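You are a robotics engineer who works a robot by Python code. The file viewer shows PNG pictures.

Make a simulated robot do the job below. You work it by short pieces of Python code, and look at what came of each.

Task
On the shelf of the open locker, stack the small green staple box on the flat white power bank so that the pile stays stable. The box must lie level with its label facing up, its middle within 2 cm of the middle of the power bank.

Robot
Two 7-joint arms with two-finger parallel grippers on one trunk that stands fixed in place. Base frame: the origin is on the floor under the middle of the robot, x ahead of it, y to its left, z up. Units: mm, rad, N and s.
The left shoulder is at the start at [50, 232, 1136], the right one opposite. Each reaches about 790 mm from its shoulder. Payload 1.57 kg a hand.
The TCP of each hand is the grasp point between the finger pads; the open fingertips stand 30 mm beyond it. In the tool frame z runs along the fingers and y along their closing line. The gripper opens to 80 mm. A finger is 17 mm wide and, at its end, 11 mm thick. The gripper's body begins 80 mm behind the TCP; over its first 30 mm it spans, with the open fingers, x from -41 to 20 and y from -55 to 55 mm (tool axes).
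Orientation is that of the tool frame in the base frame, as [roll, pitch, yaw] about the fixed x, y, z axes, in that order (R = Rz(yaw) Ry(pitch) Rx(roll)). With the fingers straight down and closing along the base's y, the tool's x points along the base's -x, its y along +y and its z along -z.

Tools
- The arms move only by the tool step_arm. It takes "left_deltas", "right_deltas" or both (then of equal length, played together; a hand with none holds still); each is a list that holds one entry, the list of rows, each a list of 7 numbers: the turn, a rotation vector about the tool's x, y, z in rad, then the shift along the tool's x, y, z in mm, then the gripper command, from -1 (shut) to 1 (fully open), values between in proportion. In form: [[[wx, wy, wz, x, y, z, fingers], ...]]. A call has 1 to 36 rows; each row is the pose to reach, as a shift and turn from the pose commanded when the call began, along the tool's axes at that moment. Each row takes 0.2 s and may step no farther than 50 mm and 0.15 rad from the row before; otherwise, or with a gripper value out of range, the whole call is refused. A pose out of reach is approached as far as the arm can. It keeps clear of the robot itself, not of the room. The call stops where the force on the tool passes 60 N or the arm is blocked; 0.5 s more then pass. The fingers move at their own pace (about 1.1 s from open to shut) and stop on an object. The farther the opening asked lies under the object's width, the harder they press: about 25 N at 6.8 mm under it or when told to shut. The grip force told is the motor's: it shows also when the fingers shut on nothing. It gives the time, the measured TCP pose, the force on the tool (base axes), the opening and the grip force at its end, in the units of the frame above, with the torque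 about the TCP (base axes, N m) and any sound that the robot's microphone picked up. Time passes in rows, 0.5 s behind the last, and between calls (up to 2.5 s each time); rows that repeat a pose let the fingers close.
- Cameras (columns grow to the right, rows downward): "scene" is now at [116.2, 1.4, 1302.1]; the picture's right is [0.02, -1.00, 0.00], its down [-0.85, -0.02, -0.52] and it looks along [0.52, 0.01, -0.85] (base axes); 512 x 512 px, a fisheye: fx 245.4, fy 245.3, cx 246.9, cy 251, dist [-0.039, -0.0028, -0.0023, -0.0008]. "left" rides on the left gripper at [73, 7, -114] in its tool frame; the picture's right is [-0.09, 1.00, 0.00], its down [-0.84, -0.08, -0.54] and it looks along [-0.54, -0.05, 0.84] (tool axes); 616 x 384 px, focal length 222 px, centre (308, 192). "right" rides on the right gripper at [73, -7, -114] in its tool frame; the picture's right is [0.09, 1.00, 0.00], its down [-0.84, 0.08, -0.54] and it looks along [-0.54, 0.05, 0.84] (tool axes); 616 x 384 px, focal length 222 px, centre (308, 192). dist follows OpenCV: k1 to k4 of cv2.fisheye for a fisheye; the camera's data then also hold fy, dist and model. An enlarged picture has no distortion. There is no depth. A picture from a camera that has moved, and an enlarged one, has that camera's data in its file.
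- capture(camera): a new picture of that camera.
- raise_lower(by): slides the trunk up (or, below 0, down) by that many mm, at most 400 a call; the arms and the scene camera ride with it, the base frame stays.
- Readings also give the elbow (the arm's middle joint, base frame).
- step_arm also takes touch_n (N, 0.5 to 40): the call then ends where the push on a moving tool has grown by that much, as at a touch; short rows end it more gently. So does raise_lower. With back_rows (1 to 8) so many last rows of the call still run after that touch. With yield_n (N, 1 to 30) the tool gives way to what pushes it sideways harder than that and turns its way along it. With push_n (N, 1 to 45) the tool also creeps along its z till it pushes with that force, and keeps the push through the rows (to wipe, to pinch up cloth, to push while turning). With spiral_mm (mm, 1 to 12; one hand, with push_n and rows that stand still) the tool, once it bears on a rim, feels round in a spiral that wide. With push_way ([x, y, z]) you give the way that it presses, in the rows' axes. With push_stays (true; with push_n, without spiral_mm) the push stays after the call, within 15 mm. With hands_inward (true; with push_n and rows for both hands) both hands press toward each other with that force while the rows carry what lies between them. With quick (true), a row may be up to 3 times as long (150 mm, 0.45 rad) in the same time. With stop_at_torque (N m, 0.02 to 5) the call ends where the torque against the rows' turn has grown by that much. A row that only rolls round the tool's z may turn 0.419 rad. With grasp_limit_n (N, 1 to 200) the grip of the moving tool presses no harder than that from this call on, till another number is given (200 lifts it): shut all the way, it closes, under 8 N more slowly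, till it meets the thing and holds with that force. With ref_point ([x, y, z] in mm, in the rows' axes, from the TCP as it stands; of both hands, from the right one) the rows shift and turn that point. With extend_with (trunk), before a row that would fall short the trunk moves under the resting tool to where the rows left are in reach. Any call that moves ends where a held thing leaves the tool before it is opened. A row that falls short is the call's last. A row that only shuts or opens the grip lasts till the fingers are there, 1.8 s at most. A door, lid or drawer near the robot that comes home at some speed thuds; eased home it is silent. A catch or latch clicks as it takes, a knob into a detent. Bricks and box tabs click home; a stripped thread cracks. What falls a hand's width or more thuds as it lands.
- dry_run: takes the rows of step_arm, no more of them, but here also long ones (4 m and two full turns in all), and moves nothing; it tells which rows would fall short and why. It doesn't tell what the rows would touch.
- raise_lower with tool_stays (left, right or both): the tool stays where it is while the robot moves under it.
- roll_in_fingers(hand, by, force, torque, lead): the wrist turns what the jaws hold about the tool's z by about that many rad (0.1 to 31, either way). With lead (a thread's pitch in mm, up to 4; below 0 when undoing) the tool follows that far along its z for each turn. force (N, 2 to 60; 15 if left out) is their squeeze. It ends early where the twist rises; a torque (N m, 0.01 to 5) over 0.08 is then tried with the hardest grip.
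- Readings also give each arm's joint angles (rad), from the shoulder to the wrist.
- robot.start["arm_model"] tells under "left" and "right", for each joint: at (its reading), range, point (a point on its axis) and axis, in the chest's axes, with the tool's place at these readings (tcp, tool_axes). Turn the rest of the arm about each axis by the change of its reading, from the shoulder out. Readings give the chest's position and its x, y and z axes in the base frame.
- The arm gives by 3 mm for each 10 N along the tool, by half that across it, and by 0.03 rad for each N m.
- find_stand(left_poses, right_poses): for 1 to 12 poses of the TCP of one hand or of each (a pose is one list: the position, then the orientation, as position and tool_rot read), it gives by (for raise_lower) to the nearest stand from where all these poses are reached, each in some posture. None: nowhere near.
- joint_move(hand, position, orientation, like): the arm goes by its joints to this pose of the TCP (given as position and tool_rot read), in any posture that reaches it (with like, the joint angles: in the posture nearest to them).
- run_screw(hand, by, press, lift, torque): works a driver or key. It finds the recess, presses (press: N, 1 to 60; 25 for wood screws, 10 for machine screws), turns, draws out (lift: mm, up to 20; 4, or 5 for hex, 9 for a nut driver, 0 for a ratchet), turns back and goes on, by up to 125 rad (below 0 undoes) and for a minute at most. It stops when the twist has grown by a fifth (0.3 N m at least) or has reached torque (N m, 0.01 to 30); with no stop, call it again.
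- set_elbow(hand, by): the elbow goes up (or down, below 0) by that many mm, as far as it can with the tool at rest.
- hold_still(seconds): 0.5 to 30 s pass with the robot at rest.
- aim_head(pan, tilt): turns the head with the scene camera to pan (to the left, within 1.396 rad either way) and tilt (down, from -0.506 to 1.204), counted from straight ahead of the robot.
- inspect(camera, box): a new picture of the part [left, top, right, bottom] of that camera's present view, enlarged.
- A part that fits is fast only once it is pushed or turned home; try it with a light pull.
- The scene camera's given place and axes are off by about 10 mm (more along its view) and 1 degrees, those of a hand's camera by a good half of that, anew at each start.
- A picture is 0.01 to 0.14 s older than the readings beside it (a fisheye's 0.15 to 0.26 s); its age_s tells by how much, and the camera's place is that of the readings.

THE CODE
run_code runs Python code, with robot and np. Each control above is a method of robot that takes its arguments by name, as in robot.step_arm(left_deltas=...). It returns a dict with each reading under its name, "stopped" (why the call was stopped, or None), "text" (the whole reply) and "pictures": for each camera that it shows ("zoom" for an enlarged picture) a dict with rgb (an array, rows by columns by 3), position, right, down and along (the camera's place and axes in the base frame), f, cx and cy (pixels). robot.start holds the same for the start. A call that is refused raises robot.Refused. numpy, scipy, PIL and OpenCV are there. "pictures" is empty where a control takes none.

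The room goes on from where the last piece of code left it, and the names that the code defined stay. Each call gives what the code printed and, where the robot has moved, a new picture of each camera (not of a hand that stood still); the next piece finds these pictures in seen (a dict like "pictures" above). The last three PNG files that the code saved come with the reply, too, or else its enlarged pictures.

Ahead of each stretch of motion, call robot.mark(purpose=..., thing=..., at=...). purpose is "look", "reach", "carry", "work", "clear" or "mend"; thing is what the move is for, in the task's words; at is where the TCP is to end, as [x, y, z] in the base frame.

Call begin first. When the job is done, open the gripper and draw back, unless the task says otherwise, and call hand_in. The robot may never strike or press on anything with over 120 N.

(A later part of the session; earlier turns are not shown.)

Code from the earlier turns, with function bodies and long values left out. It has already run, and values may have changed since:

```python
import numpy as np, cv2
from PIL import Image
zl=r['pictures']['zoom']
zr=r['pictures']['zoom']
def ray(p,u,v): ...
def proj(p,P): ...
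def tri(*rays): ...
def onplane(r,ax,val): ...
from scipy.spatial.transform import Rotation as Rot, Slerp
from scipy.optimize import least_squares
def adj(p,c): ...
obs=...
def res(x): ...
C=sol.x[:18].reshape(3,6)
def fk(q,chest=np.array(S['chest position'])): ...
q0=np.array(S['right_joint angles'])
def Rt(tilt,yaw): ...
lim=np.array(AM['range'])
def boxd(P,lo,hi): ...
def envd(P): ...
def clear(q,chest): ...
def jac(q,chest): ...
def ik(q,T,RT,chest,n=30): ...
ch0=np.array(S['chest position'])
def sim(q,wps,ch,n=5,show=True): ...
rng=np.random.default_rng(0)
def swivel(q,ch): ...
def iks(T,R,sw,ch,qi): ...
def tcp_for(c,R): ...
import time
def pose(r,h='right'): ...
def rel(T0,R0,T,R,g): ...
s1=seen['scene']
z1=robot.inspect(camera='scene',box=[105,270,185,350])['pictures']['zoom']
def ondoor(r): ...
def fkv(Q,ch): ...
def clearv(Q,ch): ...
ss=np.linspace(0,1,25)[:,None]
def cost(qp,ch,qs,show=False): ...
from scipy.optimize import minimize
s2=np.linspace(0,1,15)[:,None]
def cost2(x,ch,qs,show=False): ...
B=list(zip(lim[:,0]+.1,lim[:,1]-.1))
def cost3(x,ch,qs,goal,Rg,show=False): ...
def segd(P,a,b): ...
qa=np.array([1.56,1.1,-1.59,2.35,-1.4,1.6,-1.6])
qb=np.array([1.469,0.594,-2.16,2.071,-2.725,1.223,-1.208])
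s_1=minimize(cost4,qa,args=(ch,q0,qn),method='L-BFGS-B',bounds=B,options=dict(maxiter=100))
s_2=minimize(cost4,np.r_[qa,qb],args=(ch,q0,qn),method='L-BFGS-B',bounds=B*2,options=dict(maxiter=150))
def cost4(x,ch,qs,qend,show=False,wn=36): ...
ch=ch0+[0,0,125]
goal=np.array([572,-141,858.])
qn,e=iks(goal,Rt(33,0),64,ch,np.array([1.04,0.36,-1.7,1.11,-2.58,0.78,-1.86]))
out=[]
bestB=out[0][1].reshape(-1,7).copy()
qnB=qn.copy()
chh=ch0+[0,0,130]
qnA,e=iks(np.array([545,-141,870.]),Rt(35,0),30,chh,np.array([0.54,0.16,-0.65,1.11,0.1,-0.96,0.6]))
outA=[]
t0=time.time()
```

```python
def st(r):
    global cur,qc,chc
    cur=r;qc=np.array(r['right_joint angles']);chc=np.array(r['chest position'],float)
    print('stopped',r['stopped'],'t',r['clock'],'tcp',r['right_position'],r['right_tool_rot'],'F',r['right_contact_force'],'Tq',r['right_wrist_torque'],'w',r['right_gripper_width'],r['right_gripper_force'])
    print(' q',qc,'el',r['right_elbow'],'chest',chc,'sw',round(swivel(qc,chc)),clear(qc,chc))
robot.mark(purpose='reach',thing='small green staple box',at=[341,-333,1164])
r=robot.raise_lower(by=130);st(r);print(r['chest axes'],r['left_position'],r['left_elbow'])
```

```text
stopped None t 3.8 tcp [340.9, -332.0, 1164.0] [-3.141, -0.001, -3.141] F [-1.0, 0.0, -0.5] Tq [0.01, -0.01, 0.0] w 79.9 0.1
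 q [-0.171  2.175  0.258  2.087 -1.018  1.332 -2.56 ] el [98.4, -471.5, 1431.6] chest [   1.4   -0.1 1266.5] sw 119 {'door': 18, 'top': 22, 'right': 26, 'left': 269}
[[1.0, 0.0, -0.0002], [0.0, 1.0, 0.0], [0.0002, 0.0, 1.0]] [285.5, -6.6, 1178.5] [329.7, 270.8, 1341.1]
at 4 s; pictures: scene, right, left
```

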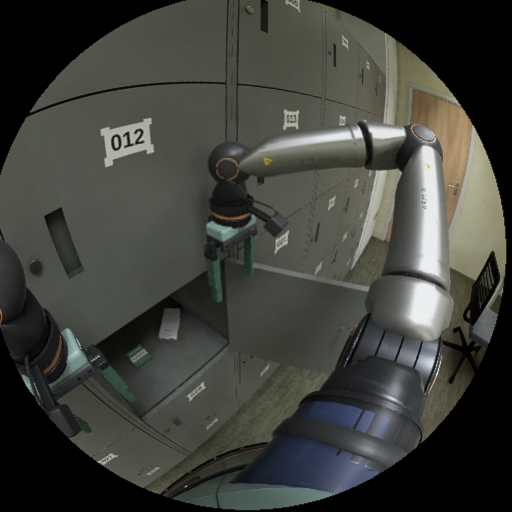

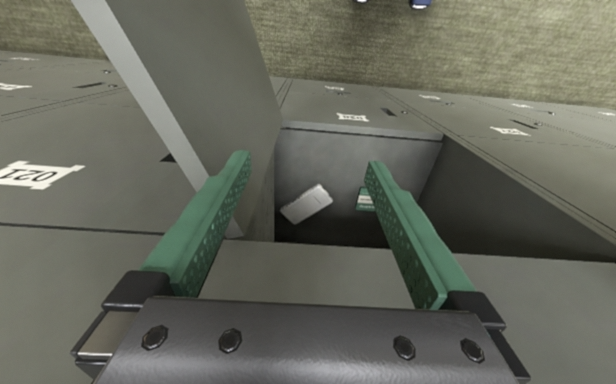

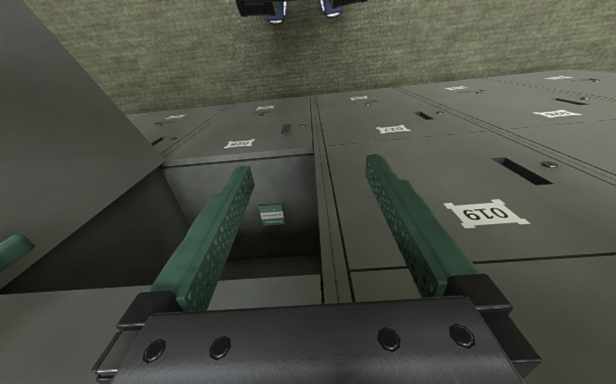

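```python
P1=dict(seen)
pr=adj(P1['right'],C[1]);pl=adj(P1['left'],C[0])
print('door top inner',[onplane(ray(pr,u,v),2,1134) for u,v in[(91,0),(208,173),(244,235)]])
print('door top outer',[onplane(ray(pr,u,v),2,1134) for u,v in[(72,0),(196,192)]])
print('opening top',[onplane(ray(pr,u,v),2,1137) for u,v in[(275,241),(610,260)]],[onplane(ray(pl,u,v),2,1137) for u,v in[(5,294),(320,275)]])
print('door via scene',[ondoor(ray(P1['scene'],u,v)) for u,v in[(260,270),(368,292)]])
print('top via scene',[onplane(ray(P1['scene'],u,v),0,412) for u,v in[(90,337),(205,272)]],[onplane(ray(s1,u,v),0,412) for u,v in[(55,291),(205,212)]])
qn,e=iks(goal,Rt(33,0),64,chc,qnB)
s=minimize(cost4,bestB.ravel(),args=(chc,qc,qn,False,40),method='L-BFGS-B',bounds=list(zip(lim[:,0]+.13,lim[:,1]-.13))*2,options=dict(maxiter=200));W=s.x.reshape(-1,7);print(W,qn);cost4(s.x,chc,qc,qn,True)
zl1=robot.inspect(camera='left',box=[222,185,322,247])['pictures']['zoom']
zr1=robot.inspect(camera='right',box=[268,165,388,240])['pictures']['zoom']
zs1=robot.inspect(camera='scene',box=[115,297,195,377])['pictures']['zoom']
```

```text
door top inner [array([ 259.833, -447.589, 1134.   ]), array([ 353.426, -405.152, 1134.   ]), array([ 414.033, -383.132, 1134.   ])]
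door top outer [array([ 260.659, -456.975, 1134.   ]), array([ 371.233, -417.065, 1134.   ])]
opening top [array([ 415.928, -355.298, 1137.   ]), array([ 412.796,  -39.224, 1137.   ])] [array([ 417.575, -379.615, 1137.   ]), array([ 418.602,   -6.31 , 1137.   ])]
door via scene [array([ 330.849, -410.536, 1130.53 ]), array([ 106.161, -492.316, 1128.631])]
top via scene [array([ 412.   ,  -56.293, 1169.809]), array([ 412.   , -326.627, 1137.23 ])] [array([ 412.   ,  -48.846, 1150.071]), array([ 412.   , -344.035, 1139.982])]
[[ 1.601  0.95  -1.539  2.383 -1.02   1.877 -0.999]
 [ 1.371  0.393 -2.436  1.829 -2.732  1.742 -0.256]] [ 0.819  0.432 -1.197  1.354 -2.705  1.078 -2.154]
[ 342. -333. 1164.] [-0.  0. -1.] el [ 100. -472. 1432.] {'door': 18, 'top': 22, 'right': 26, 'left': 269, 'shelf': 363, 'lhand': 209, 'body': 219}
[ 305. -351. 1148.] [-0.06  0.13 -0.99] el [  61. -500. 1390.] {'door': 23, 'top': 41, 'right': 48, 'left': 305, 'shelf': 355, 'lhand': 232, 'body': 223}
[ 277. -337. 1125.] [-0.13  0.27 -0.95] el [  47. -518. 1338.] {'door': 41, 'top': 54, 'right': 61, 'left': 298, 'shelf': 343, 'lhand': 223, 'body': 207}
[ 257. -303. 1107.] [-0.23  0.37 -0.9 ] el [  58. -527. 1287.] {'door': 35, 'top': 60, 'right': 60, 'left': 275, 'shelf': 332, 'lhand': 195, 'body': 186}
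[ 239. -262. 1098.] [-0.35  0.39 -0.85] el [  92. -524. 1249.] {'door': 57, 'top': 52, 'right': 60, 'left': 252, 'shelf': 330, 'lhand': 163, 'body': 158}
[ 221. -231. 1097.] [-0.47  0.29 -0.84] el [ 141. -511. 1232.] {'door': 40, 'top': 46, 'right': 86, 'left': 229, 'shelf': 334, 'lhand': 127, 'body': 124}
[ 204. -217. 1098.] [-0.52  0.08 -0.85] el [ 193. -490. 1240.] {'door': 48, 'top': 51, 'right': 102, 'left': 199, 'shelf': 339, 'lhand': 96, 'body': 87}
[ 195. -226. 1104.] [-0.49 -0.22 -0.85] el [ 239. -460. 1273.] {'door': 80, 'top': 67, 'right': 94, 'left': 161, 'shelf': 341, 'lhand': 67, 'body': 56}
[ 232. -228. 1059.] [-0.39 -0.3  -0.87] el [ 256. -444. 1264.] {'door': 71, 'top': 50, 'right': 79, 'left': 139, 'shelf': 278, 'lhand': 47, 'body': 70}
[ 267. -236. 1016.] [-0.27 -0.4  -0.87] el [ 272. -428. 1254.] {'door': 62, 'top': 40, 'right': 71, 'left': 122, 'shelf': 220, 'lhand': 44, 'body': 84}
[ 302. -250.  976.] [-0.13 -0.51 -0.85] el [ 286. -410. 1243.] {'door': 52, 'top': 36, 'right': 66, 'left': 112, 'shelf': 170, 'lhand': 38, 'body': 97}
[ 336. -264.  942.] [ 0.05 -0.61 -0.79] el [ 297. -392. 1232.] {'door': 44, 'top': 41, 'right': 60, 'left': 108, 'shelf': 128, 'lhand': 46, 'body': 112}
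[ 371. -275.  917.] [ 0.25 -0.67 -0.7 ] el [ 307. -373. 1220.] {'door': 39, 'top': 41, 'right': 52, 'left': 110, 'shelf': 108, 'lhand': 69, 'body': 130}
[ 407. -277.  900.] [ 0.46 -0.67 -0.58] el [ 314. -353. 1209.] {'door': 38, 'top': 40, 'right': 49, 'left': 118, 'shelf': 101, 'lhand': 99, 'body': 127}
[ 439. -268.  889.] [ 0.67 -0.59 -0.45] el [ 320. -333. 1197.] {'door': 43, 'top': 38, 'right': 52, 'left': 131, 'shelf': 84, 'lhand': 132, 'body': 120}
[ 451. -226.  871.] [ 0.64 -0.52 -0.57] el [ 315. -332. 1178.] {'door': 35, 'top': 39, 'right': 57, 'left': 98, 'shelf': 68, 'lhand': 114, 'body': 127}
[ 465. -189.  859.] [ 0.6  -0.43 -0.67] el [ 308. -332. 1160.] {'door': 32, 'top': 39, 'right': 63, 'left': 69, 'shelf': 57, 'lhand': 101, 'body': 141}
[ 482. -158.  854.] [ 0.57 -0.34 -0.75] el [ 300. -332. 1143.] {'door': 32, 'top': 40, 'right': 70, 'left': 47, 'shelf': 48, 'lhand': 94, 'body': 161}
[ 502. -136.  853.] [ 0.55 -0.24 -0.8 ] el [ 291. -333. 1127.] {'door': 34, 'top': 42, 'right': 78, 'left': 35, 'shelf': 46, 'lhand': 97, 'body': 158}
[ 524. -126.  855.] [ 0.53 -0.15 -0.83] el [ 281. -334. 1112.] {'door': 36, 'top': 40, 'right': 86, 'left': 41, 'shelf': 48, 'lhand': 108, 'body': 154}
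[ 548. -127.  857.] [ 0.53 -0.07 -0.84] el [ 270. -336. 1098.] {'door': 38, 'top': 38, 'right': 90, 'left': 52, 'shelf': 51, 'lhand': 128, 'body': 151}
[ 572. -141.  858.] [ 0.54  0.   -0.84] el [ 257. -339. 1084.] {'door': 40, 'top': 41, 'right': 85, 'left': 75, 'shelf': 52, 'lhand': 156, 'body': 147}
L 817.134199981031 4.3914349784122635
at 4 s; pictures: 017_zoom.png, 018_zoom.png, 019_zoom.png
```

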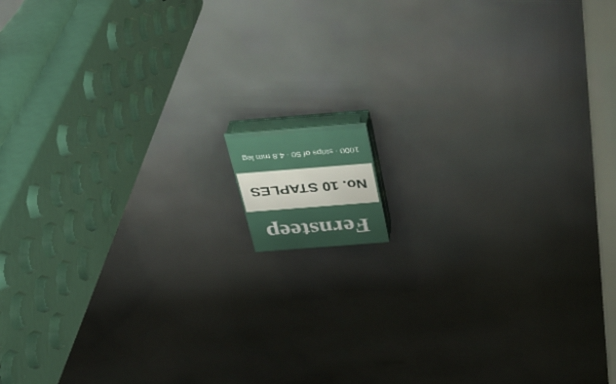

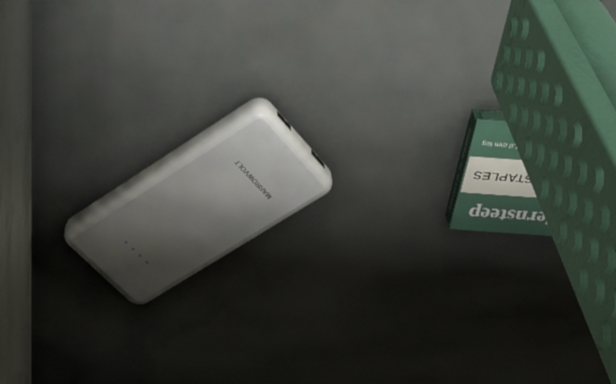

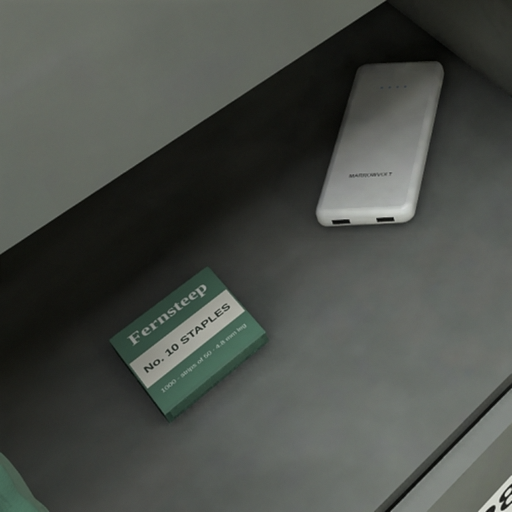

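```python
B2=list(zip(lim[:,0]+.13,lim[:,1]-.13))
s=minimize(cost4,bestB.ravel(),args=(chc,qc,qn,False,37),method='L-BFGS-B',bounds=B2*2,options=dict(maxiter=200));W=s.x.reshape(-1,7);print(W)
def jm(q):
    T,R,_,_=fk(q,chc)
    r=robot.joint_move(hand='right',position=[float(v) for v in T],orientation=[float(v) for v in Rot.from_matrix(R).as_euler('xyz')],like=[float(v) for v in q]);st(r);return r
E,_,_,_=clearv(qc+(W[0]-qc)*ss,chc);print({k:int(v.min()) for k,v in E.items()})
robot.mark(purpose='reach',thing='small green staple box',at=[float(v) for v in fk(W[0],chc)[0].round()])
r=jm(W[0]);print(r['text'])
```

```text
[[ 1.49   0.964 -1.361  2.383 -1.079  1.875 -1.099]
 [ 1.397  0.414 -2.436  1.838 -2.732  1.68  -0.58 ]]
{'door': 15, 'top': 22, 'right': 26, 'left': 166, 'shelf': 330, 'lhand': 72, 'body': 60}
stopped None t 7.4 tcp [211.8, -213.4, 1105.5] [-2.808, -0.298, 2.558] F [1.0, 0.4, 1.3] Tq [0.0, 0.01, 0.01] w 79.9 0.0
 q [ 1.447  0.955 -1.309  2.379 -1.08   1.904 -1.086] el [235.4, -463.8, 1244.7] chest [  -0.1   -0.6 1266.1] sw 83 {'door': 58, 'top': 68, 'right': 97, 'left': 166}
clock: 7.4
left_position: [285.1, -6.7, 1179.8]
left_tool_rot: [3.141, -0.001, -3.141]
left_contact_force: [-0.1, 0.5, 0.0]
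left_wrist_torque: [0.02, 0.02, -0.03]
left_gripper_width: 80.2
left_gripper_force: 0.0
left_joint angles: [1.829, 0.201, -1.363, 1.958, -1.236, 1.707, -1.335]
left_elbow: [329.7, 270.8, 1341.1]
right_position: [211.8, -213.4, 1105.5]
right_tool_rot: [-2.808, -0.298, 2.558]
right_contact_force: [1.0, 0.4, 1.3]
right_wrist_torque: [0.0, 0.01, 0.01]
right_gripper_width: 79.9
right_gripper_force: 0.0
right_joint angles: [1.447, 0.955, -1.309, 2.379, -1.08, 1.904, -1.086]
right_elbow: [235.4, -463.8, 1244.7]
trunk travel left (down, up): [-435.0, 8.0]
chest position: [-0.1, -0.6, 1266.1]
chest axes: [[1.0, 0.0, 0.0], [0.0, 1.0, 0.0001], [0.0, -0.0001, 1.0]]
head pan, tilt: [-0.899, 0.62]
at 7 s; pictures: scene, right
```

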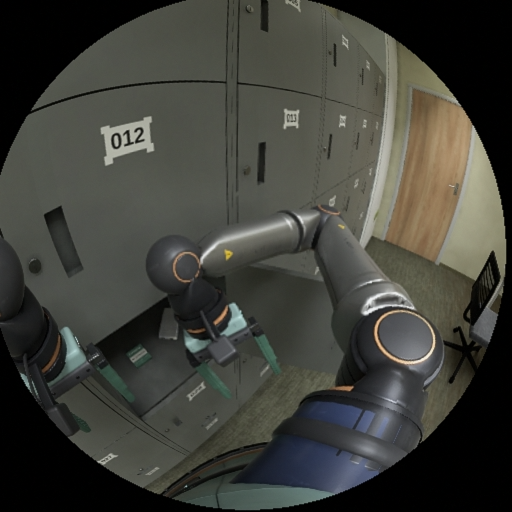

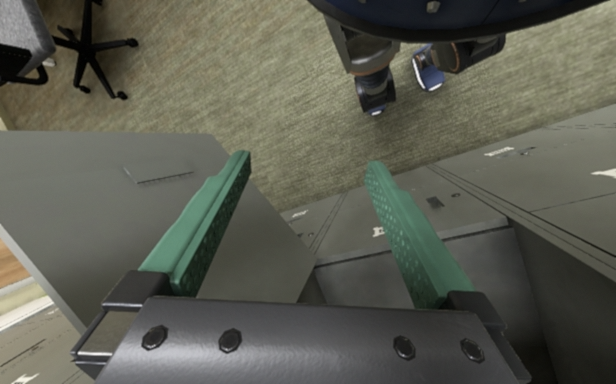

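```python
pr=adj(seen['right'],C[1]);print('door corners',[ondoor(ray(pr,u,v)) for u,v in[(212,135),(315,255)]])
def nullv(q):
    J=jac(q,chc)[3];n=np.linalg.svd(J)[2][-1];d=swivel(q+n*.01,chc)-swivel(q,chc);return n*.01/d
nv=nullv(W[1]);nv2=nullv(qn)
def cost5(x): return sum(cost4(x+nv*a,chc,qc,qn+nv2*b,False,34) for a,b in((0,0),(-6,2),(4,-3)))
s=minimize(cost5,W[1],method='L-BFGS-B',bounds=B2,options=dict(maxiter=200));w2=s.x;print(w2,swivel(w2,chc))
cost4(w2,chc,qc,qn,True)
for a in(-12,-6,0,6):
    w=w2+nv*a;E,_,_,_=clearv(np.r_[qc+(w-qc)*ss,w+(qn-w)*ss],chc);print(a,{k:int(v.min()) for k,v in E.items()})
```

```text
door corners [array([  43.615, -515.081,  761.064]), array([ 404.971, -383.558,  760.024])]
[ 1.437  0.425 -2.436  1.842 -2.712  1.69  -0.901] 123.31975929855992
[ 210. -213. 1106.] [-0.41 -0.12 -0.9 ] el [ 235. -462. 1248.] {'door': 56, 'top': 68, 'right': 97, 'left': 166, 'shelf': 338, 'lhand': 72, 'body': 59}
[ 246. -210. 1064.] [-0.33 -0.2  -0.92] el [ 252. -447. 1243.] {'door': 50, 'top': 50, 'right': 82, 'left': 141, 'shelf': 279, 'lhand': 56, 'body': 75}
[ 279. -216. 1021.] [-0.22 -0.3  -0.93] el [ 267. -431. 1237.] {'door': 45, 'top': 38, 'right': 73, 'left': 121, 'shelf': 223, 'lhand': 40, 'body': 87}
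[ 312. -228.  981.] [-0.09 -0.42 -0.9 ] el [ 280. -414. 1232.] {'door': 41, 'top': 33, 'right': 68, 'left': 108, 'shelf': 172, 'lhand': 34, 'body': 96}
[ 346. -245.  947.] [ 0.07 -0.53 -0.84] el [ 292. -397. 1227.] {'door': 38, 'top': 34, 'right': 64, 'left': 102, 'shelf': 129, 'lhand': 38, 'body': 108}
[ 381. -261.  923.] [ 0.26 -0.61 -0.74] el [ 303. -379. 1222.] {'door': 39, 'top': 42, 'right': 55, 'left': 105, 'shelf': 102, 'lhand': 59, 'body': 127}
[ 418. -273.  909.] [ 0.47 -0.64 -0.61] el [ 311. -361. 1218.] {'door': 42, 'top': 38, 'right': 49, 'left': 114, 'shelf': 91, 'lhand': 90, 'body': 138}
[ 454. -276.  904.] [ 0.67 -0.58 -0.46] el [ 319. -342. 1215.] {'door': 48, 'top': 35, 'right': 48, 'left': 129, 'shelf': 89, 'lhand': 126, 'body': 138}
[ 466. -232.  885.] [ 0.64 -0.51 -0.57] el [ 315. -340. 1193.] {'door': 37, 'top': 32, 'right': 53, 'left': 97, 'shelf': 68, 'lhand': 108, 'body': 143}
[ 479. -193.  873.] [ 0.61 -0.42 -0.67] el [ 309. -339. 1173.] {'door': 29, 'top': 31, 'right': 59, 'left': 69, 'shelf': 56, 'lhand': 96, 'body': 154}
[ 494. -161.  866.] [ 0.59 -0.32 -0.74] el [ 301. -338. 1153.] {'door': 27, 'top': 33, 'right': 66, 'left': 48, 'shelf': 50, 'lhand': 91, 'body': 165}
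[ 511. -139.  864.] [ 0.56 -0.23 -0.79] el [ 292. -337. 1134.] {'door': 29, 'top': 35, 'right': 75, 'left': 39, 'shelf': 50, 'lhand': 95, 'body': 161}
[ 531. -127.  863.] [ 0.55 -0.14 -0.83] el [ 282. -337. 1116.] {'door': 33, 'top': 34, 'right': 85, 'left': 45, 'shelf': 52, 'lhand': 107, 'body': 156}
[ 551. -128.  862.] [ 0.54 -0.06 -0.84] el [ 270. -338. 1099.] {'door': 37, 'top': 35, 'right': 88, 'left': 56, 'shelf': 53, 'lhand': 127, 'body': 152}
[ 570. -142.  858.] [ 0.54  0.   -0.84] el [ 256. -339. 1084.] {'door': 40, 'top': 41, 'right': 86, 'left': 76, 'shelf': 52, 'lhand': 155, 'body': 147}
L 561.9975004736166 2.2274242741518075
-12 {'door': 9, 'top': 25, 'right': 40, 'left': 57, 'shelf': 51, 'lhand': 47, 'body': 59}
-6 {'door': 19, 'top': 29, 'right': 47, 'left': 48, 'shelf': 51, 'lhand': 40, 'body': 59}
0 {'door': 27, 'top': 31, 'right': 48, 'left': 39, 'shelf': 50, 'lhand': 33, 'body': 59}
6 {'door': 34, 'top': 27, 'right': 46, 'left': 31, 'shelf': 48, 'lhand': 27, 'body': 59}
at 7 s; pictures: none, as the robot has not moved
```

```python
robot.mark(purpose='reach',thing='small green staple box',at=[float(v) for v in fk(w2,chc)[0].round()])
r=jm(w2)
```

```text
stopped None t 10.1 tcp [454.6, -275.5, 903.8] [-2.472, 0.95, -3.084] F [0.3, 0.1, -0.3] Tq [-0.02, 0.01, 0.0] w 79.9 0.0
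 q [ 1.445  0.419 -2.447  1.841 -2.705  1.686 -0.89 ] el [318.9, -339.7, 1215.9] chest [   1.    -0.5 1265.5] sw 124 {'door': 52, 'top': 33, 'right': 49, 'left': 129}
at 10 s; pictures: scene, right
```

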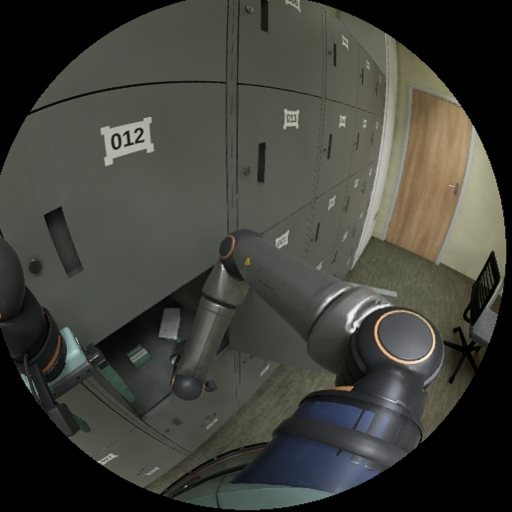

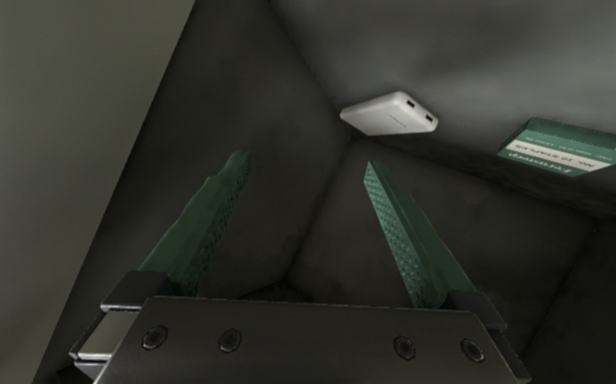

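```python
P2=dict(seen);r2=cur
def show(z,name,g=0.7,k=2):
    a=(255*(z['rgb']/255.)**g).astype(np.uint8);Image.fromarray(a).resize((a.shape[1]*k,a.shape[0]*k),Image.BICUBIC).save(name)
zr2b=robot.inspect(camera='right',box=[488,108,616,188])['pictures']['zoom']
zr2p=robot.inspect(camera='right',box=[330,78,450,153])['pictures']['zoom']
show(zr2b,'a.png');show(zr2p,'b.png');show(z1,'c.png')
```

```text
at 10 s; pictures: a.png, b.png, c.png
```

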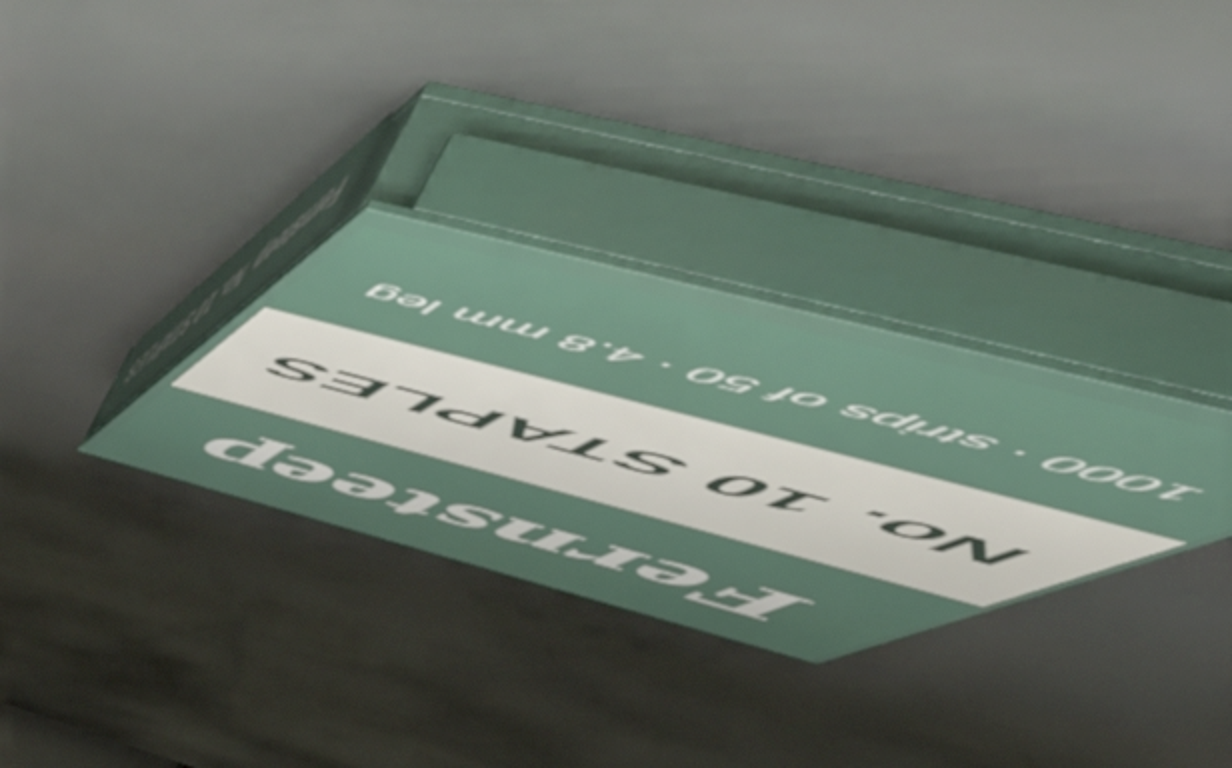

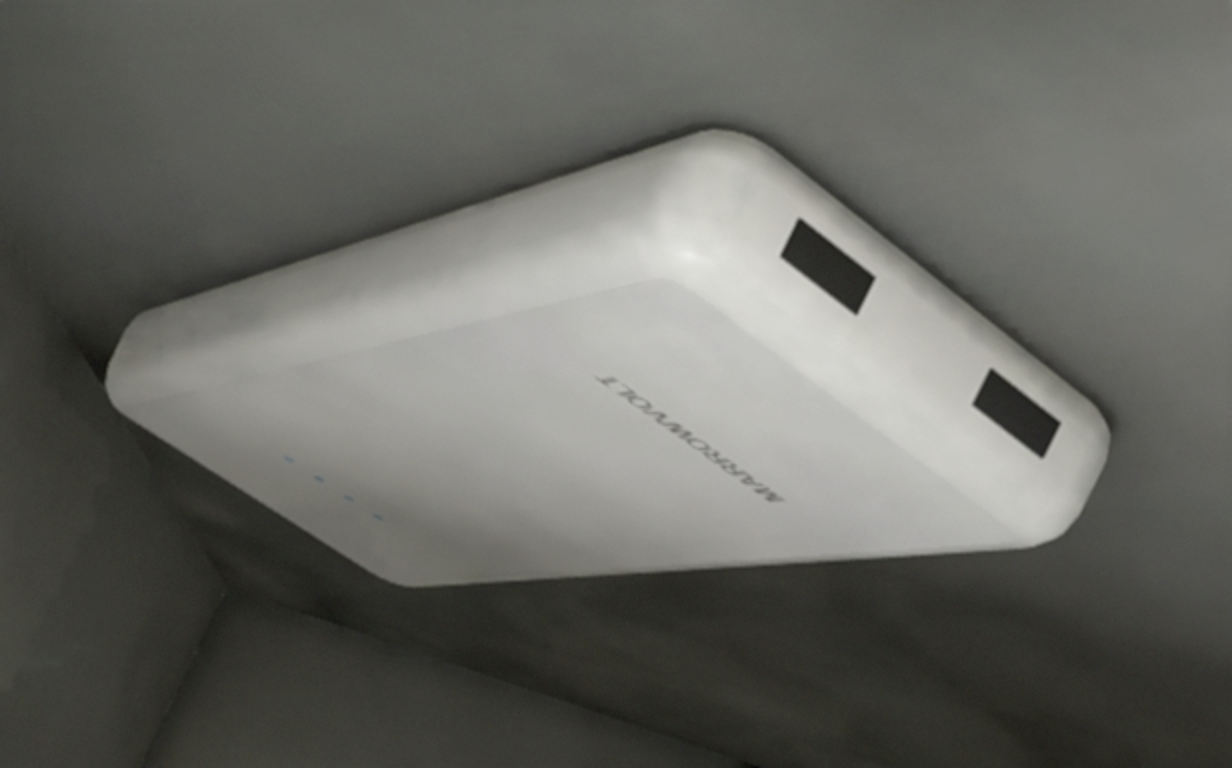

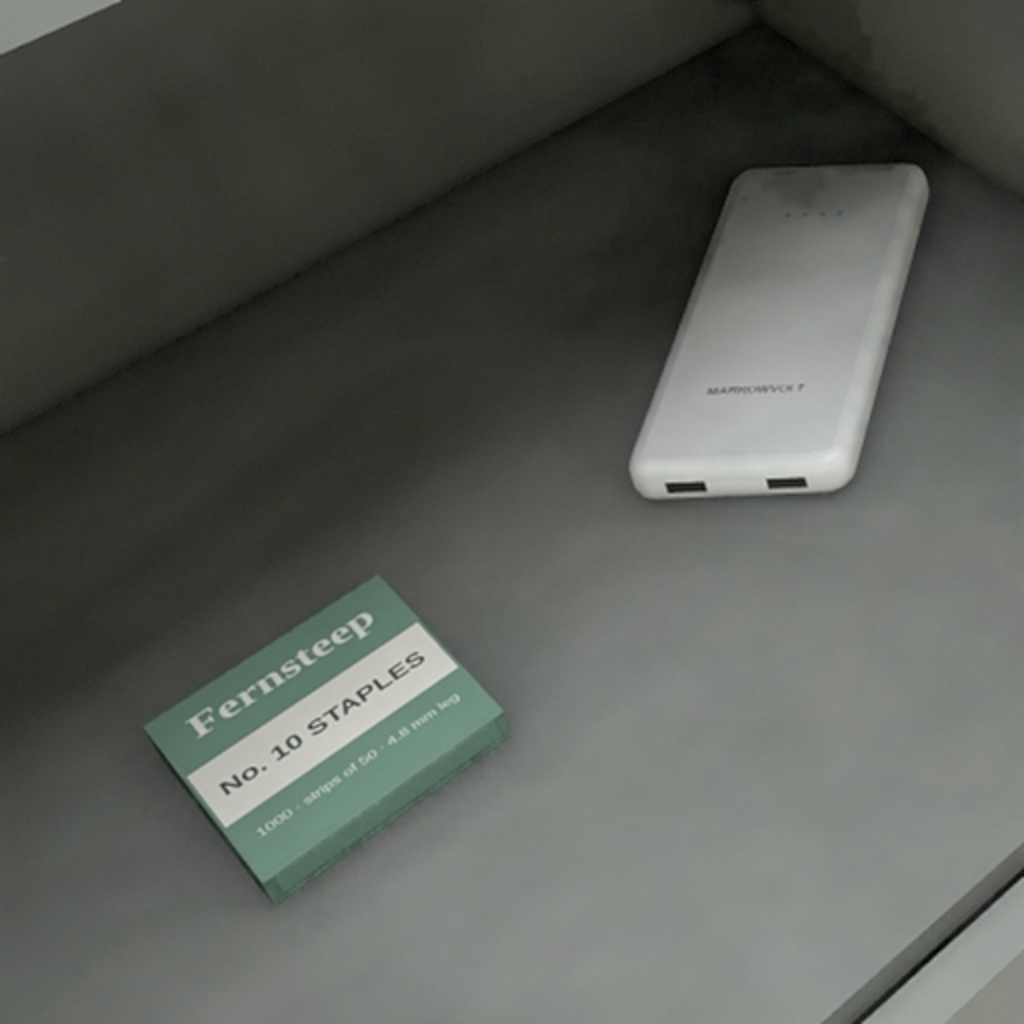

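```python
def adjc(p,c):
    A=np.c_[p['right'],p['down'],p['along']];A2=A@Rot.from_rotvec(c[:3]).as_matrix()
    q=dict(p);q['right'],q['down'],q['along']=A2.T;q['position']=p['position']+A@c[3:];return q
h=lambda u,v:(u/2-.25,v/2-.25)
OB={'FR':[(0,zl,201,154),(1,zr,473,136),(0,zl1,224,135),(1,zr1,475,120),(2,z1,*h(504,711)),(2,zs1,267,334),(1,zr2b,*h(370,205))],
'BR':[(0,zl,243,287),(1,zr,446,226),(0,zl1,256,251),(1,zr1,450,229),(2,z1,*h(377,574)),(2,zs1,208,267),(1,zr2b,*h(78,449))],
'BL':[(0,zl,409,277),(0,zl1,388,242),(2,z1,*h(144,729)),(2,zs1,110,340),(1,zr2b,*h(818,664))],
'FL':[(0,zl,378,142),(0,zl1,366,123),(2,z1,*h(264,885)),(2,zs1,166,415)],
'FRb':[(0,zl,208,135),(1,zr,468,124),(0,zl1,230,121),(1,zr1,471,110),(1,zr2b,*h(428,82)),(2,z1,*h(511,736))],
'FLb':[(0,zl,384,121),(0,zl1,369,110),(2,z1,*h(275,906))],
'BRb':[(1,zr2b,*h(130,349))],
'usb1':[(1,zr2p,*h(828,266)),(2,z1,*h(786,483)),(2,zs1,385.5,219.5),(1,zr,295.5,135),(1,zr1,285,120)],
'usb2':[(1,zr2p,*h(1017,413)),(2,z1,*h(686,487)),(2,zs1,341,221.5),(1,zr,326,167),(1,zr1,318,158)],
'led1':[(1,zr2p,*h(289,459)),(2,z1,*h(839,213)),(1,zr1,126,242),(2,zs1,404.5,86.5)],
'led4':[(1,zr2p,*h(378,517)),(2,z1,*h(787,215)),(1,zr1,147,262),(2,zs1,381.5,88)],
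'txt':[(1,zr2p,*h(690,439)),(2,z1,*h(756,389)),(1,zr1,253,180),(2,zs1,370.5,175),(1,zr,266,187)]}
for n in('lock28','lock36','lab1','lab2','rec1','rec2','doorTL','doorTLb'):OB[n]=obs[n]
BC={'FR':(-1,-1,1),'BR':(1,-1,1),'BL':(1,1,1),'FL':(-1,1,1),'FRb':(-1,-1,0),'FLb':(-1,1,0),'BRb':(1,-1,0)}
def bpt(b,s):
    c,sn=np.cos(b[3]),np.sin(b[3]);x,y=s[0]*b[4]/2,s[1]*b[5]/2;return np.array([b[0]+c*x-sn*y,b[1]+sn*x+c*y,b[2]+s[2]*b[6]])
EXTRA=[]
def bundle():
    free=[n for n in OB if n not in BC]
    X0=np.array([tri(*[ray(p,u,v) for _,p,u,v in OB[n]])[0] for n in free])
    keys=sorted({(i,)+tuple(p['position']) for n in OB for i,p,_,_ in OB[n]});nk=len(keys)
    def res(x):
        Cc=x[:18].reshape(3,6);b=x[18:25];V=x[25:25+6*nk].reshape(-1,6);X=dict(zip(free,x[25+6*nk:].reshape(-1,3)));r=[];cache={}
        for n in OB:
            P=bpt(b,BC[n]) if n in BC else X[n]
            for i,p,u,v in OB[n]:
                if id(p) not in cache: cache[id(p)]=adjc(p,Cc[i]+V[keys.index((i,)+tuple(p['position']))])
                r+=list((proj(cache[id(p)],P)-[u,v])/1.3)
        for i,s in enumerate((0.6,0.6,1)): r+=list(Cc[i,:3]/(0.012*s))+list(Cc[i,3:]/(7*s))
        r+=list((V/[.0015,.0015,.0015,.6,.6,.6]).ravel())
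        for f in EXTRA:r+=list(f(Cc))
        return np.array(r)
    s=least_squares(res,np.r_[np.zeros(18),605,-140,770,0,72,66,14,np.zeros(6*nk),X0.ravel()],x_scale='jac',loss='soft_l1',max_nfev=40)
    sd=np.sqrt(np.diag(np.linalg.inv(s.jac.T@s.jac)))
    print('cost',s.cost,len(s.fun));print(s.x[:18].reshape(3,6));print('box',s.x[18:25],'sd',sd[18:25])
    X=dict(zip(free,s.x[25+6*nk:].reshape(-1,3)))
    for n in free:print(n,X[n])
    return s.x[:18].reshape(3,6),s.x[18:25],X
CC,BX,XP=bundle()
```

```text
cost 25.54892958469616 226
[[ 0.008  0.001 -0.001 -0.487 -0.649 -1.261]
 [-0.009 -0.002  0.002 -0.002  1.725  2.285]
 [ 0.007 -0.006 -0.017  0.129  1.864 -1.145]]
box [ 603.481 -139.137  772.355    0.002   70.726   65.678   11.603] sd [2.178 2.438 1.771 0.004 0.536 0.327 0.293]
usb1 [ 579.295 -269.902  780.212]
usb2 [ 601.873 -249.156  779.879]
led1 [ 661.237 -347.517  787.111]
led4 [ 674.18  -335.167  787.097]
txt [ 613.277 -282.852  787.508]
lock28 [407.798 -32.847 583.573]
lock36 [ 406.768 -203.794  371.231]
lab1 [ 412.516 -248.696  715.27 ]
lab2 [ 411.043 -170.913  665.897]
rec1 [409.649 -98.337 642.902]
rec2 [411.908 -71.752 636.138]
doorTL [412.03   -6.367 767.075]
doorTLb [428.073  -5.938 766.766]
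at 10 s; pictures: none, as the robot has not moved
```

```python
goal=np.array([576,-139.5,852.])
qn,e=iks(goal,Rt(33,0),63,chc,qnB);print(qn,e)
E,t,_,_=clearv(qc+(qn-qc)*ss,chc);m={k:int(v.min()) for k,v in E.items()};print(m,t[:,2].min())
assert min(m.values())>24
robot.mark(purpose='reach',thing='small green staple box',at=[float(v) for v in goal])
r=jm(qn)
zr3=robot.inspect(camera='right',box=[220,40,420,165])['pictures']['zoom'];show(zr3,'a.png')
```

```text
[ 0.813  0.409 -1.184  1.314 -2.712  1.062 -2.171] 7.961737225719713e-09
{'door': 29, 'top': 29, 'right': 47, 'left': 35, 'shelf': 46, 'lhand': 92, 'body': 140} 852.0000001995652
stopped None t 12.7 tcp [575.4, -139.0, 852.1] [3.14, 0.576, 3.137] F [-0.5, 0.3, 0.0] Tq [-0.02, 0.02, 0.04] w 79.9 0.0
 q [ 0.836  0.417 -1.225  1.307 -2.693  1.047 -2.147] el [262.6, -334.6, 1086.2] chest [   0.6    0.3 1266.8] sw 65 {'door': 46, 'top': 43, 'right': 86, 'left': 74}
at 13 s; pictures: scene, right, a.png
```

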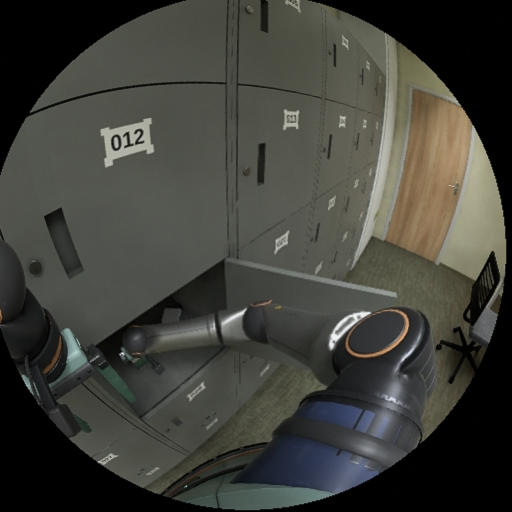

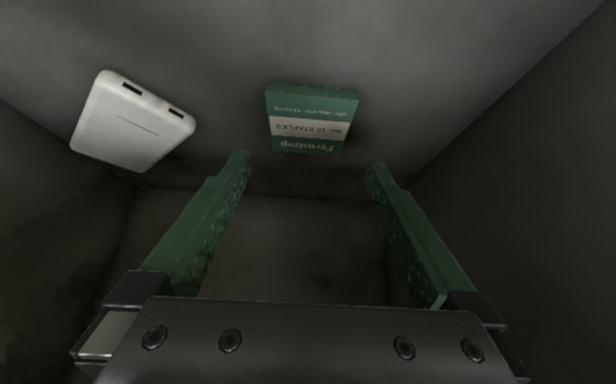

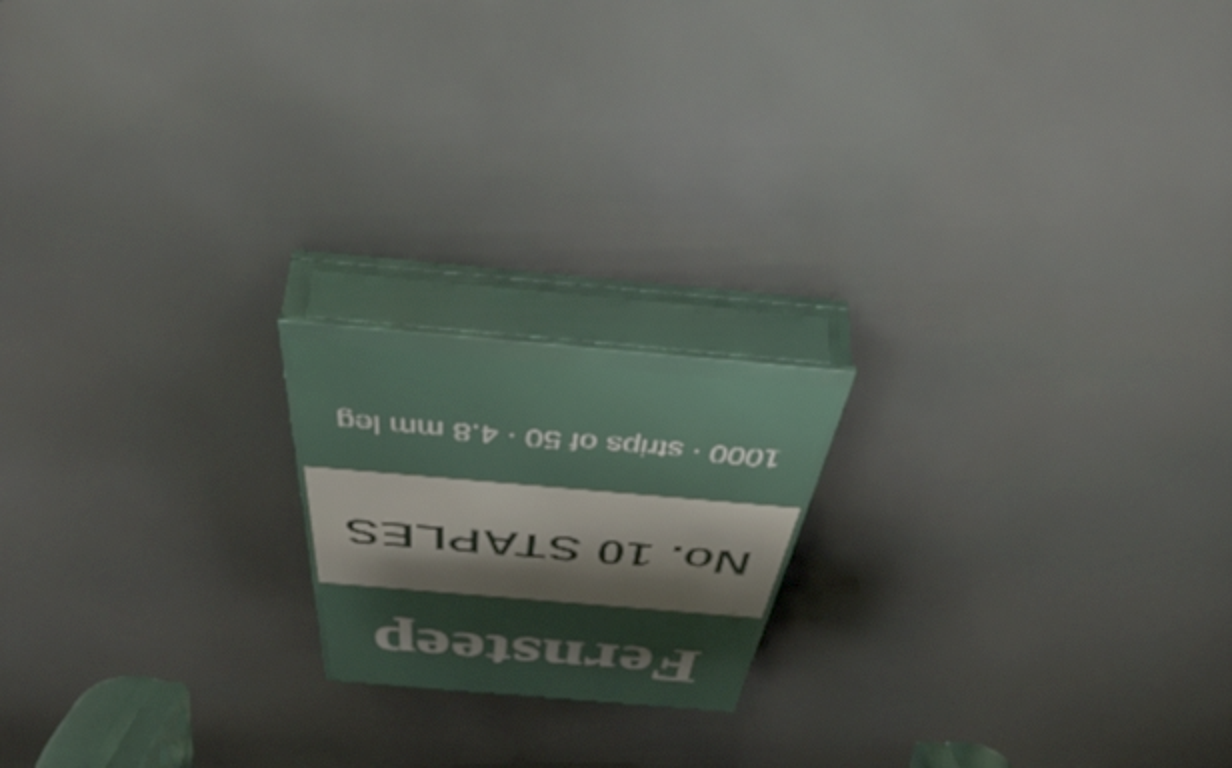

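```python
P3=dict(seen);r3=cur
for n,uv in dict(FR=(278,321),FL=(855,369),BR=(328,679),BL=(735,712),FRb=(294,250),FLb=(849,303)).items(): OB[n].append((1,zr3,*h(*uv)))
CC,BX,XP=bundle()
zr3p=robot.inspect(camera='right',box=[42,62,226,177])['pictures']['zoom'];show(zr3p,'a.png')
zf=robot.inspect(camera='right',box=[198,125,418,262])['pictures']['zoom']
T,R=pose(cur)
a=cv2.resize((255*(zf['rgb']/255.)**.6).astype(np.uint8),None,fx=2,fy=2,interpolation=cv2.INTER_CUBIC)
for y in(-40,40):
    for x in(-8.5,8.5):
        for z in(30,0):
            u=proj(adjc(zf,CC[1]),T+R@[x,y,z])*2+.5;cv2.circle(a,tuple(int(v) for v in u),3,(255,0,0),-1)
Image.fromarray(a).save('b.png')
```

```text
cost 31.692320467428114 244
[[ 0.005  0.001  0.001 -1.922 -2.056 -0.276]
 [-0.013 -0.008  0.004  0.857 -1.515  2.611]
 [ 0.009 -0.005 -0.014  1.073  3.57  -0.239]]
box [ 604.721 -141.444  771.332   -0.001   71.292   65.781   11.436] sd [1.866 2.025 1.651 0.003 0.491 0.31  0.285]
usb1 [ 580.079 -272.14   779.01 ]
usb2 [ 602.694 -251.471  778.825]
led1 [ 661.826 -350.113  786.493]
led4 [ 674.781 -337.789  786.564]
txt [ 614.014 -285.221  786.527]
lock28 [410.199 -34.403 579.971]
lock36 [ 409.752 -206.207  365.589]
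lab1 [ 412.989 -250.452  713.785]
lab2 [ 412.177 -172.748  663.834]
rec1 [ 411.286 -100.096  640.3  ]
rec2 [413.742 -73.458 633.318]
doorTL [413.417  -7.945 764.85 ]
doorTLb [429.504  -7.551 764.584]
at 13 s; pictures: a.png, b.png
```

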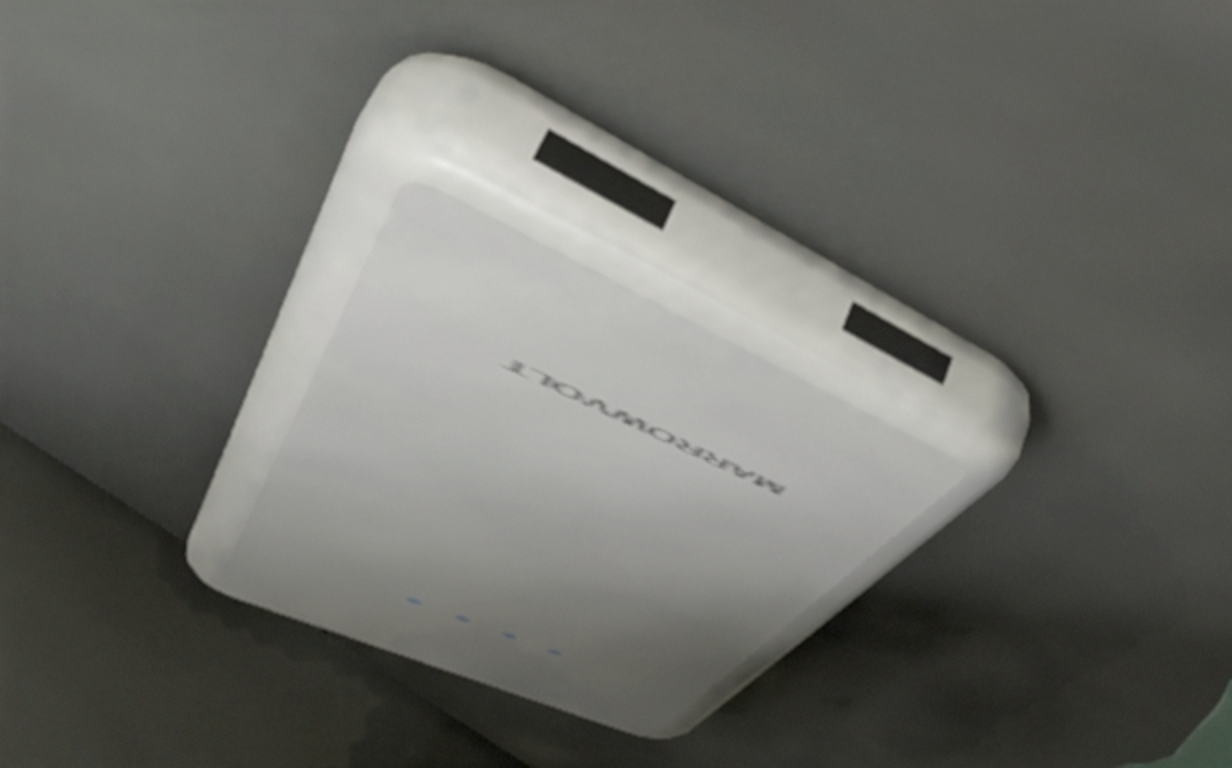

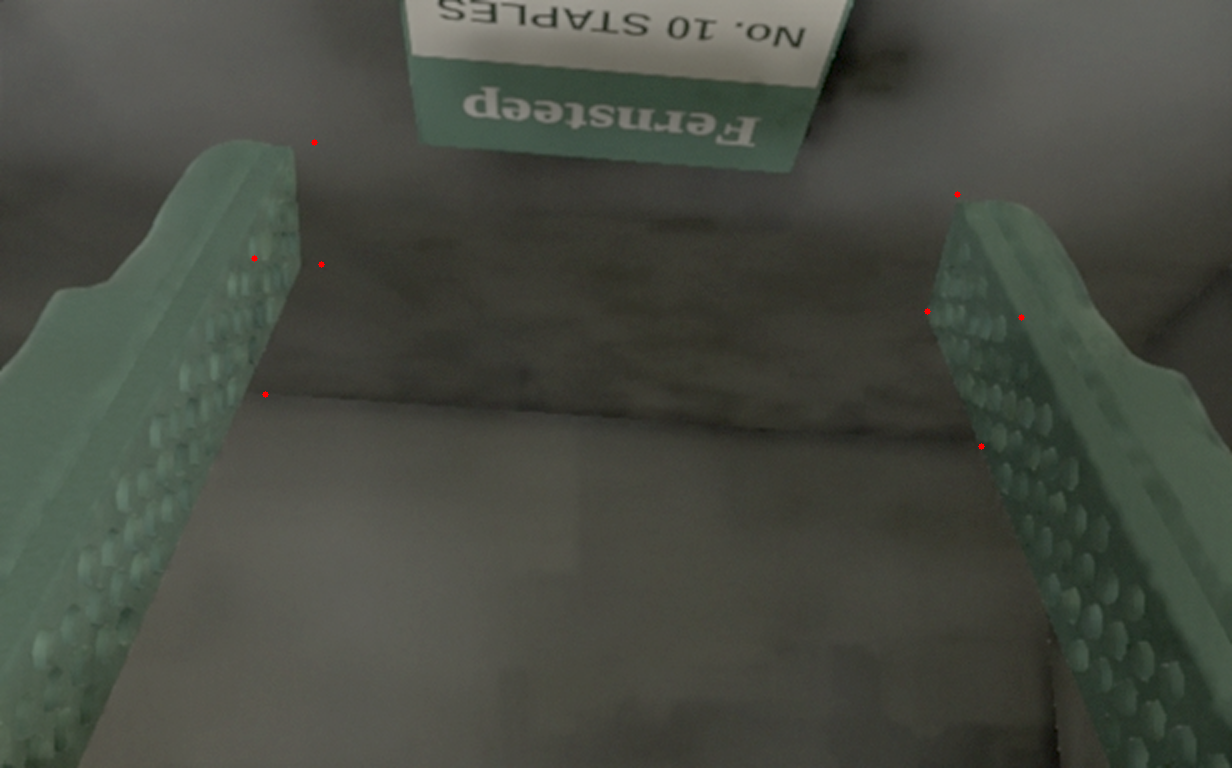

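```python
for n,uv in dict(usb1=(605,180),usb2=(897,343),led1=(413,601),led4=(554,652),txt=(655,429)).items(): OB[n].append((1,zr3p,*h(*uv)))
T3,R3=pose(r3)
def fing(Cc):
    p=adjc(zf,Cc[1]);r=[]
    for x,uvs in((8.5,[(293,148),(960,203)]),(-8.5,[(301,266),(928,312)])):
        e=[proj(p,T3+R3@[x,y,30])-h(*uv) for y,uv in zip((-41,41),uvs)]
        r+=list((e[0]+e[1])/2/[1.5,3])
    return r
EXTRA=[fing];CC,BX,XP=bundle()
# rounded-box silhouette fit for the power bank
sil=[(1,zr3p,[(355,125),(270,340),(188,540),(230,596),(430,665),(640,735),(700,728),(860,603),(1015,462),(1029,410),(990,352),(750,210),(490,69),(430,52)]),
(1,zr2p,[(150,311),(420,221),(695,131),(770,146),(930,276),(1090,400),(1110,440),(1065,530),(1020,548),(700,568),(420,587),(385,578),(250,494),(118,410),(106,380)]),
(2,z1,[(750,168),(900,164),(928,192),(893,335),(856,470),(830,492),(650,499),(630,465),(682,320),(732,185)])]
u_=np.array([[np.cos(a)*np.cos(e),np.sin(a)*np.cos(e),np.sin(e)] for a in np.linspace(.01,6.28,40) for e in np.linspace(-1.56,1.56,14)])
def pbpts(x):
    cx,cy,yaw,L,Wd,rr=x;z0=BX[2];zt=(XP['led1'][2]+XP['txt'][2])/2;hh=zt-z0
    P=np.sign(u_)*(np.array([L,Wd,hh])/2-rr)+u_*rr
    return P@Rot.from_euler('z',yaw).as_matrix().T+[cx,cy,z0+hh/2]
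def rs(x):
    P=pbpts(x);r=[]
    for i,p,uv in sil:
        p=adjc(p,CC[i]);c=(P-p['position'])@np.c_[p['right'],p['down'],p['along']]
        hull=cv2.convexHull((c[:,:2]/c[:,2:]*p['f']+[p['cx'],p['cy']]).astype(np.float32))
        r+=[cv2.pointPolygonTest(hull,h(*w),True) for w in uv]
    return np.array(r)
s=least_squares(rs,[638,-311,-.815,138,68,5],diff_step=1e-3,x_scale='jac');PB=s.x;print('PB',PB,np.degrees(PB[2]),np.abs(s.fun).mean())
Rg=Rt(33,np.degrees(BX[3]));Tg=np.array([BX[0]-12.3,BX[1],BX[2]+29.8+1.5])
yawp=np.degrees(PB[2]);Rp=Rt(33,yawp);Tp=np.array([PB[0]-12.3*np.cos(PB[2]),PB[1]-12.3*np.sin(PB[2]),Tg[2]+15])
print(Tg,Tp)
wps=[(Tg,Rg),(Tg+[0,0,38],Rg),(Tp+[0,0,18],Rp),(Tp,Rp)]
sim(qc,wps,chc,n=2)
print(robot.dry_run(right_deltas=[[rel(T3,R3,T,R,1) for T,R in wps]])['text'])
```

```text
cost 33.6882807710925 258
[[ 0.006  0.001  0.001 -1.251 -2.218 -0.267]
 [-0.013 -0.007  0.005  1.828 -1.838  2.572]
 [ 0.008 -0.006 -0.015  0.485  3.547 -0.171]]
box [ 604.418 -140.339  771.114   -0.001   71.249   65.724   11.408] sd [1.648 0.718 1.121 0.003 0.465 0.302 0.286]
usb1 [ 579.873 -270.969  778.845]
usb2 [ 602.203 -250.292  778.762]
led1 [ 660.991 -348.694  786.553]
led4 [ 674.142 -336.411  786.507]
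txt [ 613.81  -283.981  786.145]
lock28 [409.629 -33.366 580.378]
lock36 [ 409.158 -204.936  366.221]
lab1 [ 412.627 -249.301  713.863]
lab2 [ 411.727 -171.625  664.041]
rec1 [410.778 -99.022 640.59 ]
rec2 [413.214 -72.402 633.632]
doorTL [412.902  -6.986 765.088]
doorTLb [428.981  -6.58  764.807]
PB [ 639.256 -311.881   -0.815  140.298   67.828    5.191] -46.67337497610577 3.1170575797544062
[ 592.118 -140.339  802.414] [ 630.817 -302.933  817.414]
[ 584. -140.  827.] [ 0.82  0.37 -1.24  1.18 -2.7   0.96 -2.17] el [ 262. -320. 1081.] {'door': 58, 'top': 58, 'right': 92, 'left': 75} 0.0
[ 592. -140.  802.] [ 0.82  0.31 -1.24  1.04 -2.71  0.87 -2.19] el [ 264. -303. 1076.] {'door': 73, 'top': 70, 'right': 99, 'left': 75} 0.0
[ 592. -140.  821.] [ 0.83  0.34 -1.24  1.11 -2.69  0.93 -2.19] el [ 265. -312. 1081.] {'door': 64, 'top': 58, 'right': 93, 'left': 75} 0.0
[ 592. -140.  840.] [ 0.85  0.37 -1.23  1.18 -2.68  0.98 -2.19] el [ 267. -320. 1086.] {'door': 56, 'top': 46, 'right': 88, 'left': 75} 0.0
[ 611. -222.  838.] [ 0.86  0.36 -1.14  1.03 -2.75  1.08 -1.94] el [ 270. -318. 1089.] {'door': 57, 'top': 42, 'right': 74, 'left': 123} 0.0
[ 631. -303.  835.] [ 0.95  0.25 -1.07  0.63 -2.77  1.08 -1.77] el [ 292. -289. 1107.] {'door': 63, 'top': 23, 'right': 30, 'left': 162} 0.0
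[ 631. -303.  826.] [ 0.95  0.23 -1.07  0.57 -2.78  1.04 -1.78] el [ 293. -281. 1106.] {'door': 68, 'top': 25, 'right': 30, 'left': 162} 0.0
[ 631. -303.  817.] [ 0.96  0.19 -1.07  0.5  -2.78  1.   -1.78] el [ 295. -272. 1106.] {'door': 74, 'top': 27, 'right': 30, 'left': 162} 0.0
every row is in reach
at 13 s; pictures: scene
```

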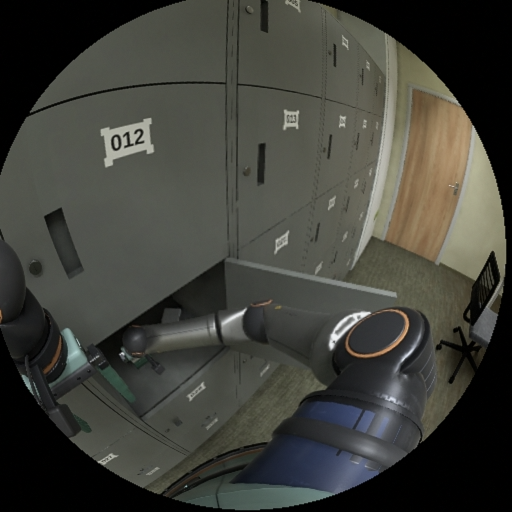

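```python
def path_rows(T0,R0,poses,g):
    g=np.broadcast_to(g,len(poses));return [rel(T0,R0,T,R,gi) for (T,R),gi in zip(poses,g)]
def ease(n): return (1-np.cos(np.pi*np.arange(1,n+1)/n))/2
T,R=pose(cur);sl=Slerp([0,1],Rot.from_matrix([R,Rg]))
poses=[]
for s_ in np.linspace(0,1,11)[1:]:
    a=min(1,s_/0.8);poses.append((np.r_[T[:2]+(Tg-T)[:2]*a,T[2]+(Tg-T)[2]*s_],sl(a).as_matrix()))
robot.mark(purpose='reach',thing='small green staple box',at=[float(v) for v in Tg])
r=robot.step_arm(right_deltas=[path_rows(T,R,poses,1)],touch_n=4);st(r)
zg=robot.inspect(camera='right',box=[208,100,408,225])['pictures']['zoom'];show(zg,'a.png')
print([ (n,(proj(adjc(zg,CC[1]),bpt(BX,BC[n]))*2).round()) for n in BC])
```

```text
stopped None t 15.2 tcp [593.3, -142.1, 802.6] [3.14, 0.576, -3.135] F [-0.8, 0.0, -0.3] Tq [0.01, 0.0, 0.01] w 79.9 0.1
 q [ 0.827  0.309 -1.257  1.026 -2.695  0.859 -2.196] el [265.4, -301.3, 1075.6] chest [   0.6    0.3 1266.8] sw 66 {'door': 73, 'top': 68, 'right': 98, 'left': 76}
[('FR', array([274., 210.])), ('BR', array([355., 545.])), ('BL', array([837., 581.])), ('FL', array([1017.,  275.])), ('FRb', array([293., 107.])), ('FLb', array([1008.,  173.])), ('BRb', array([365., 470.]))]
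at 15 s; pictures: scene, right, a.png
```

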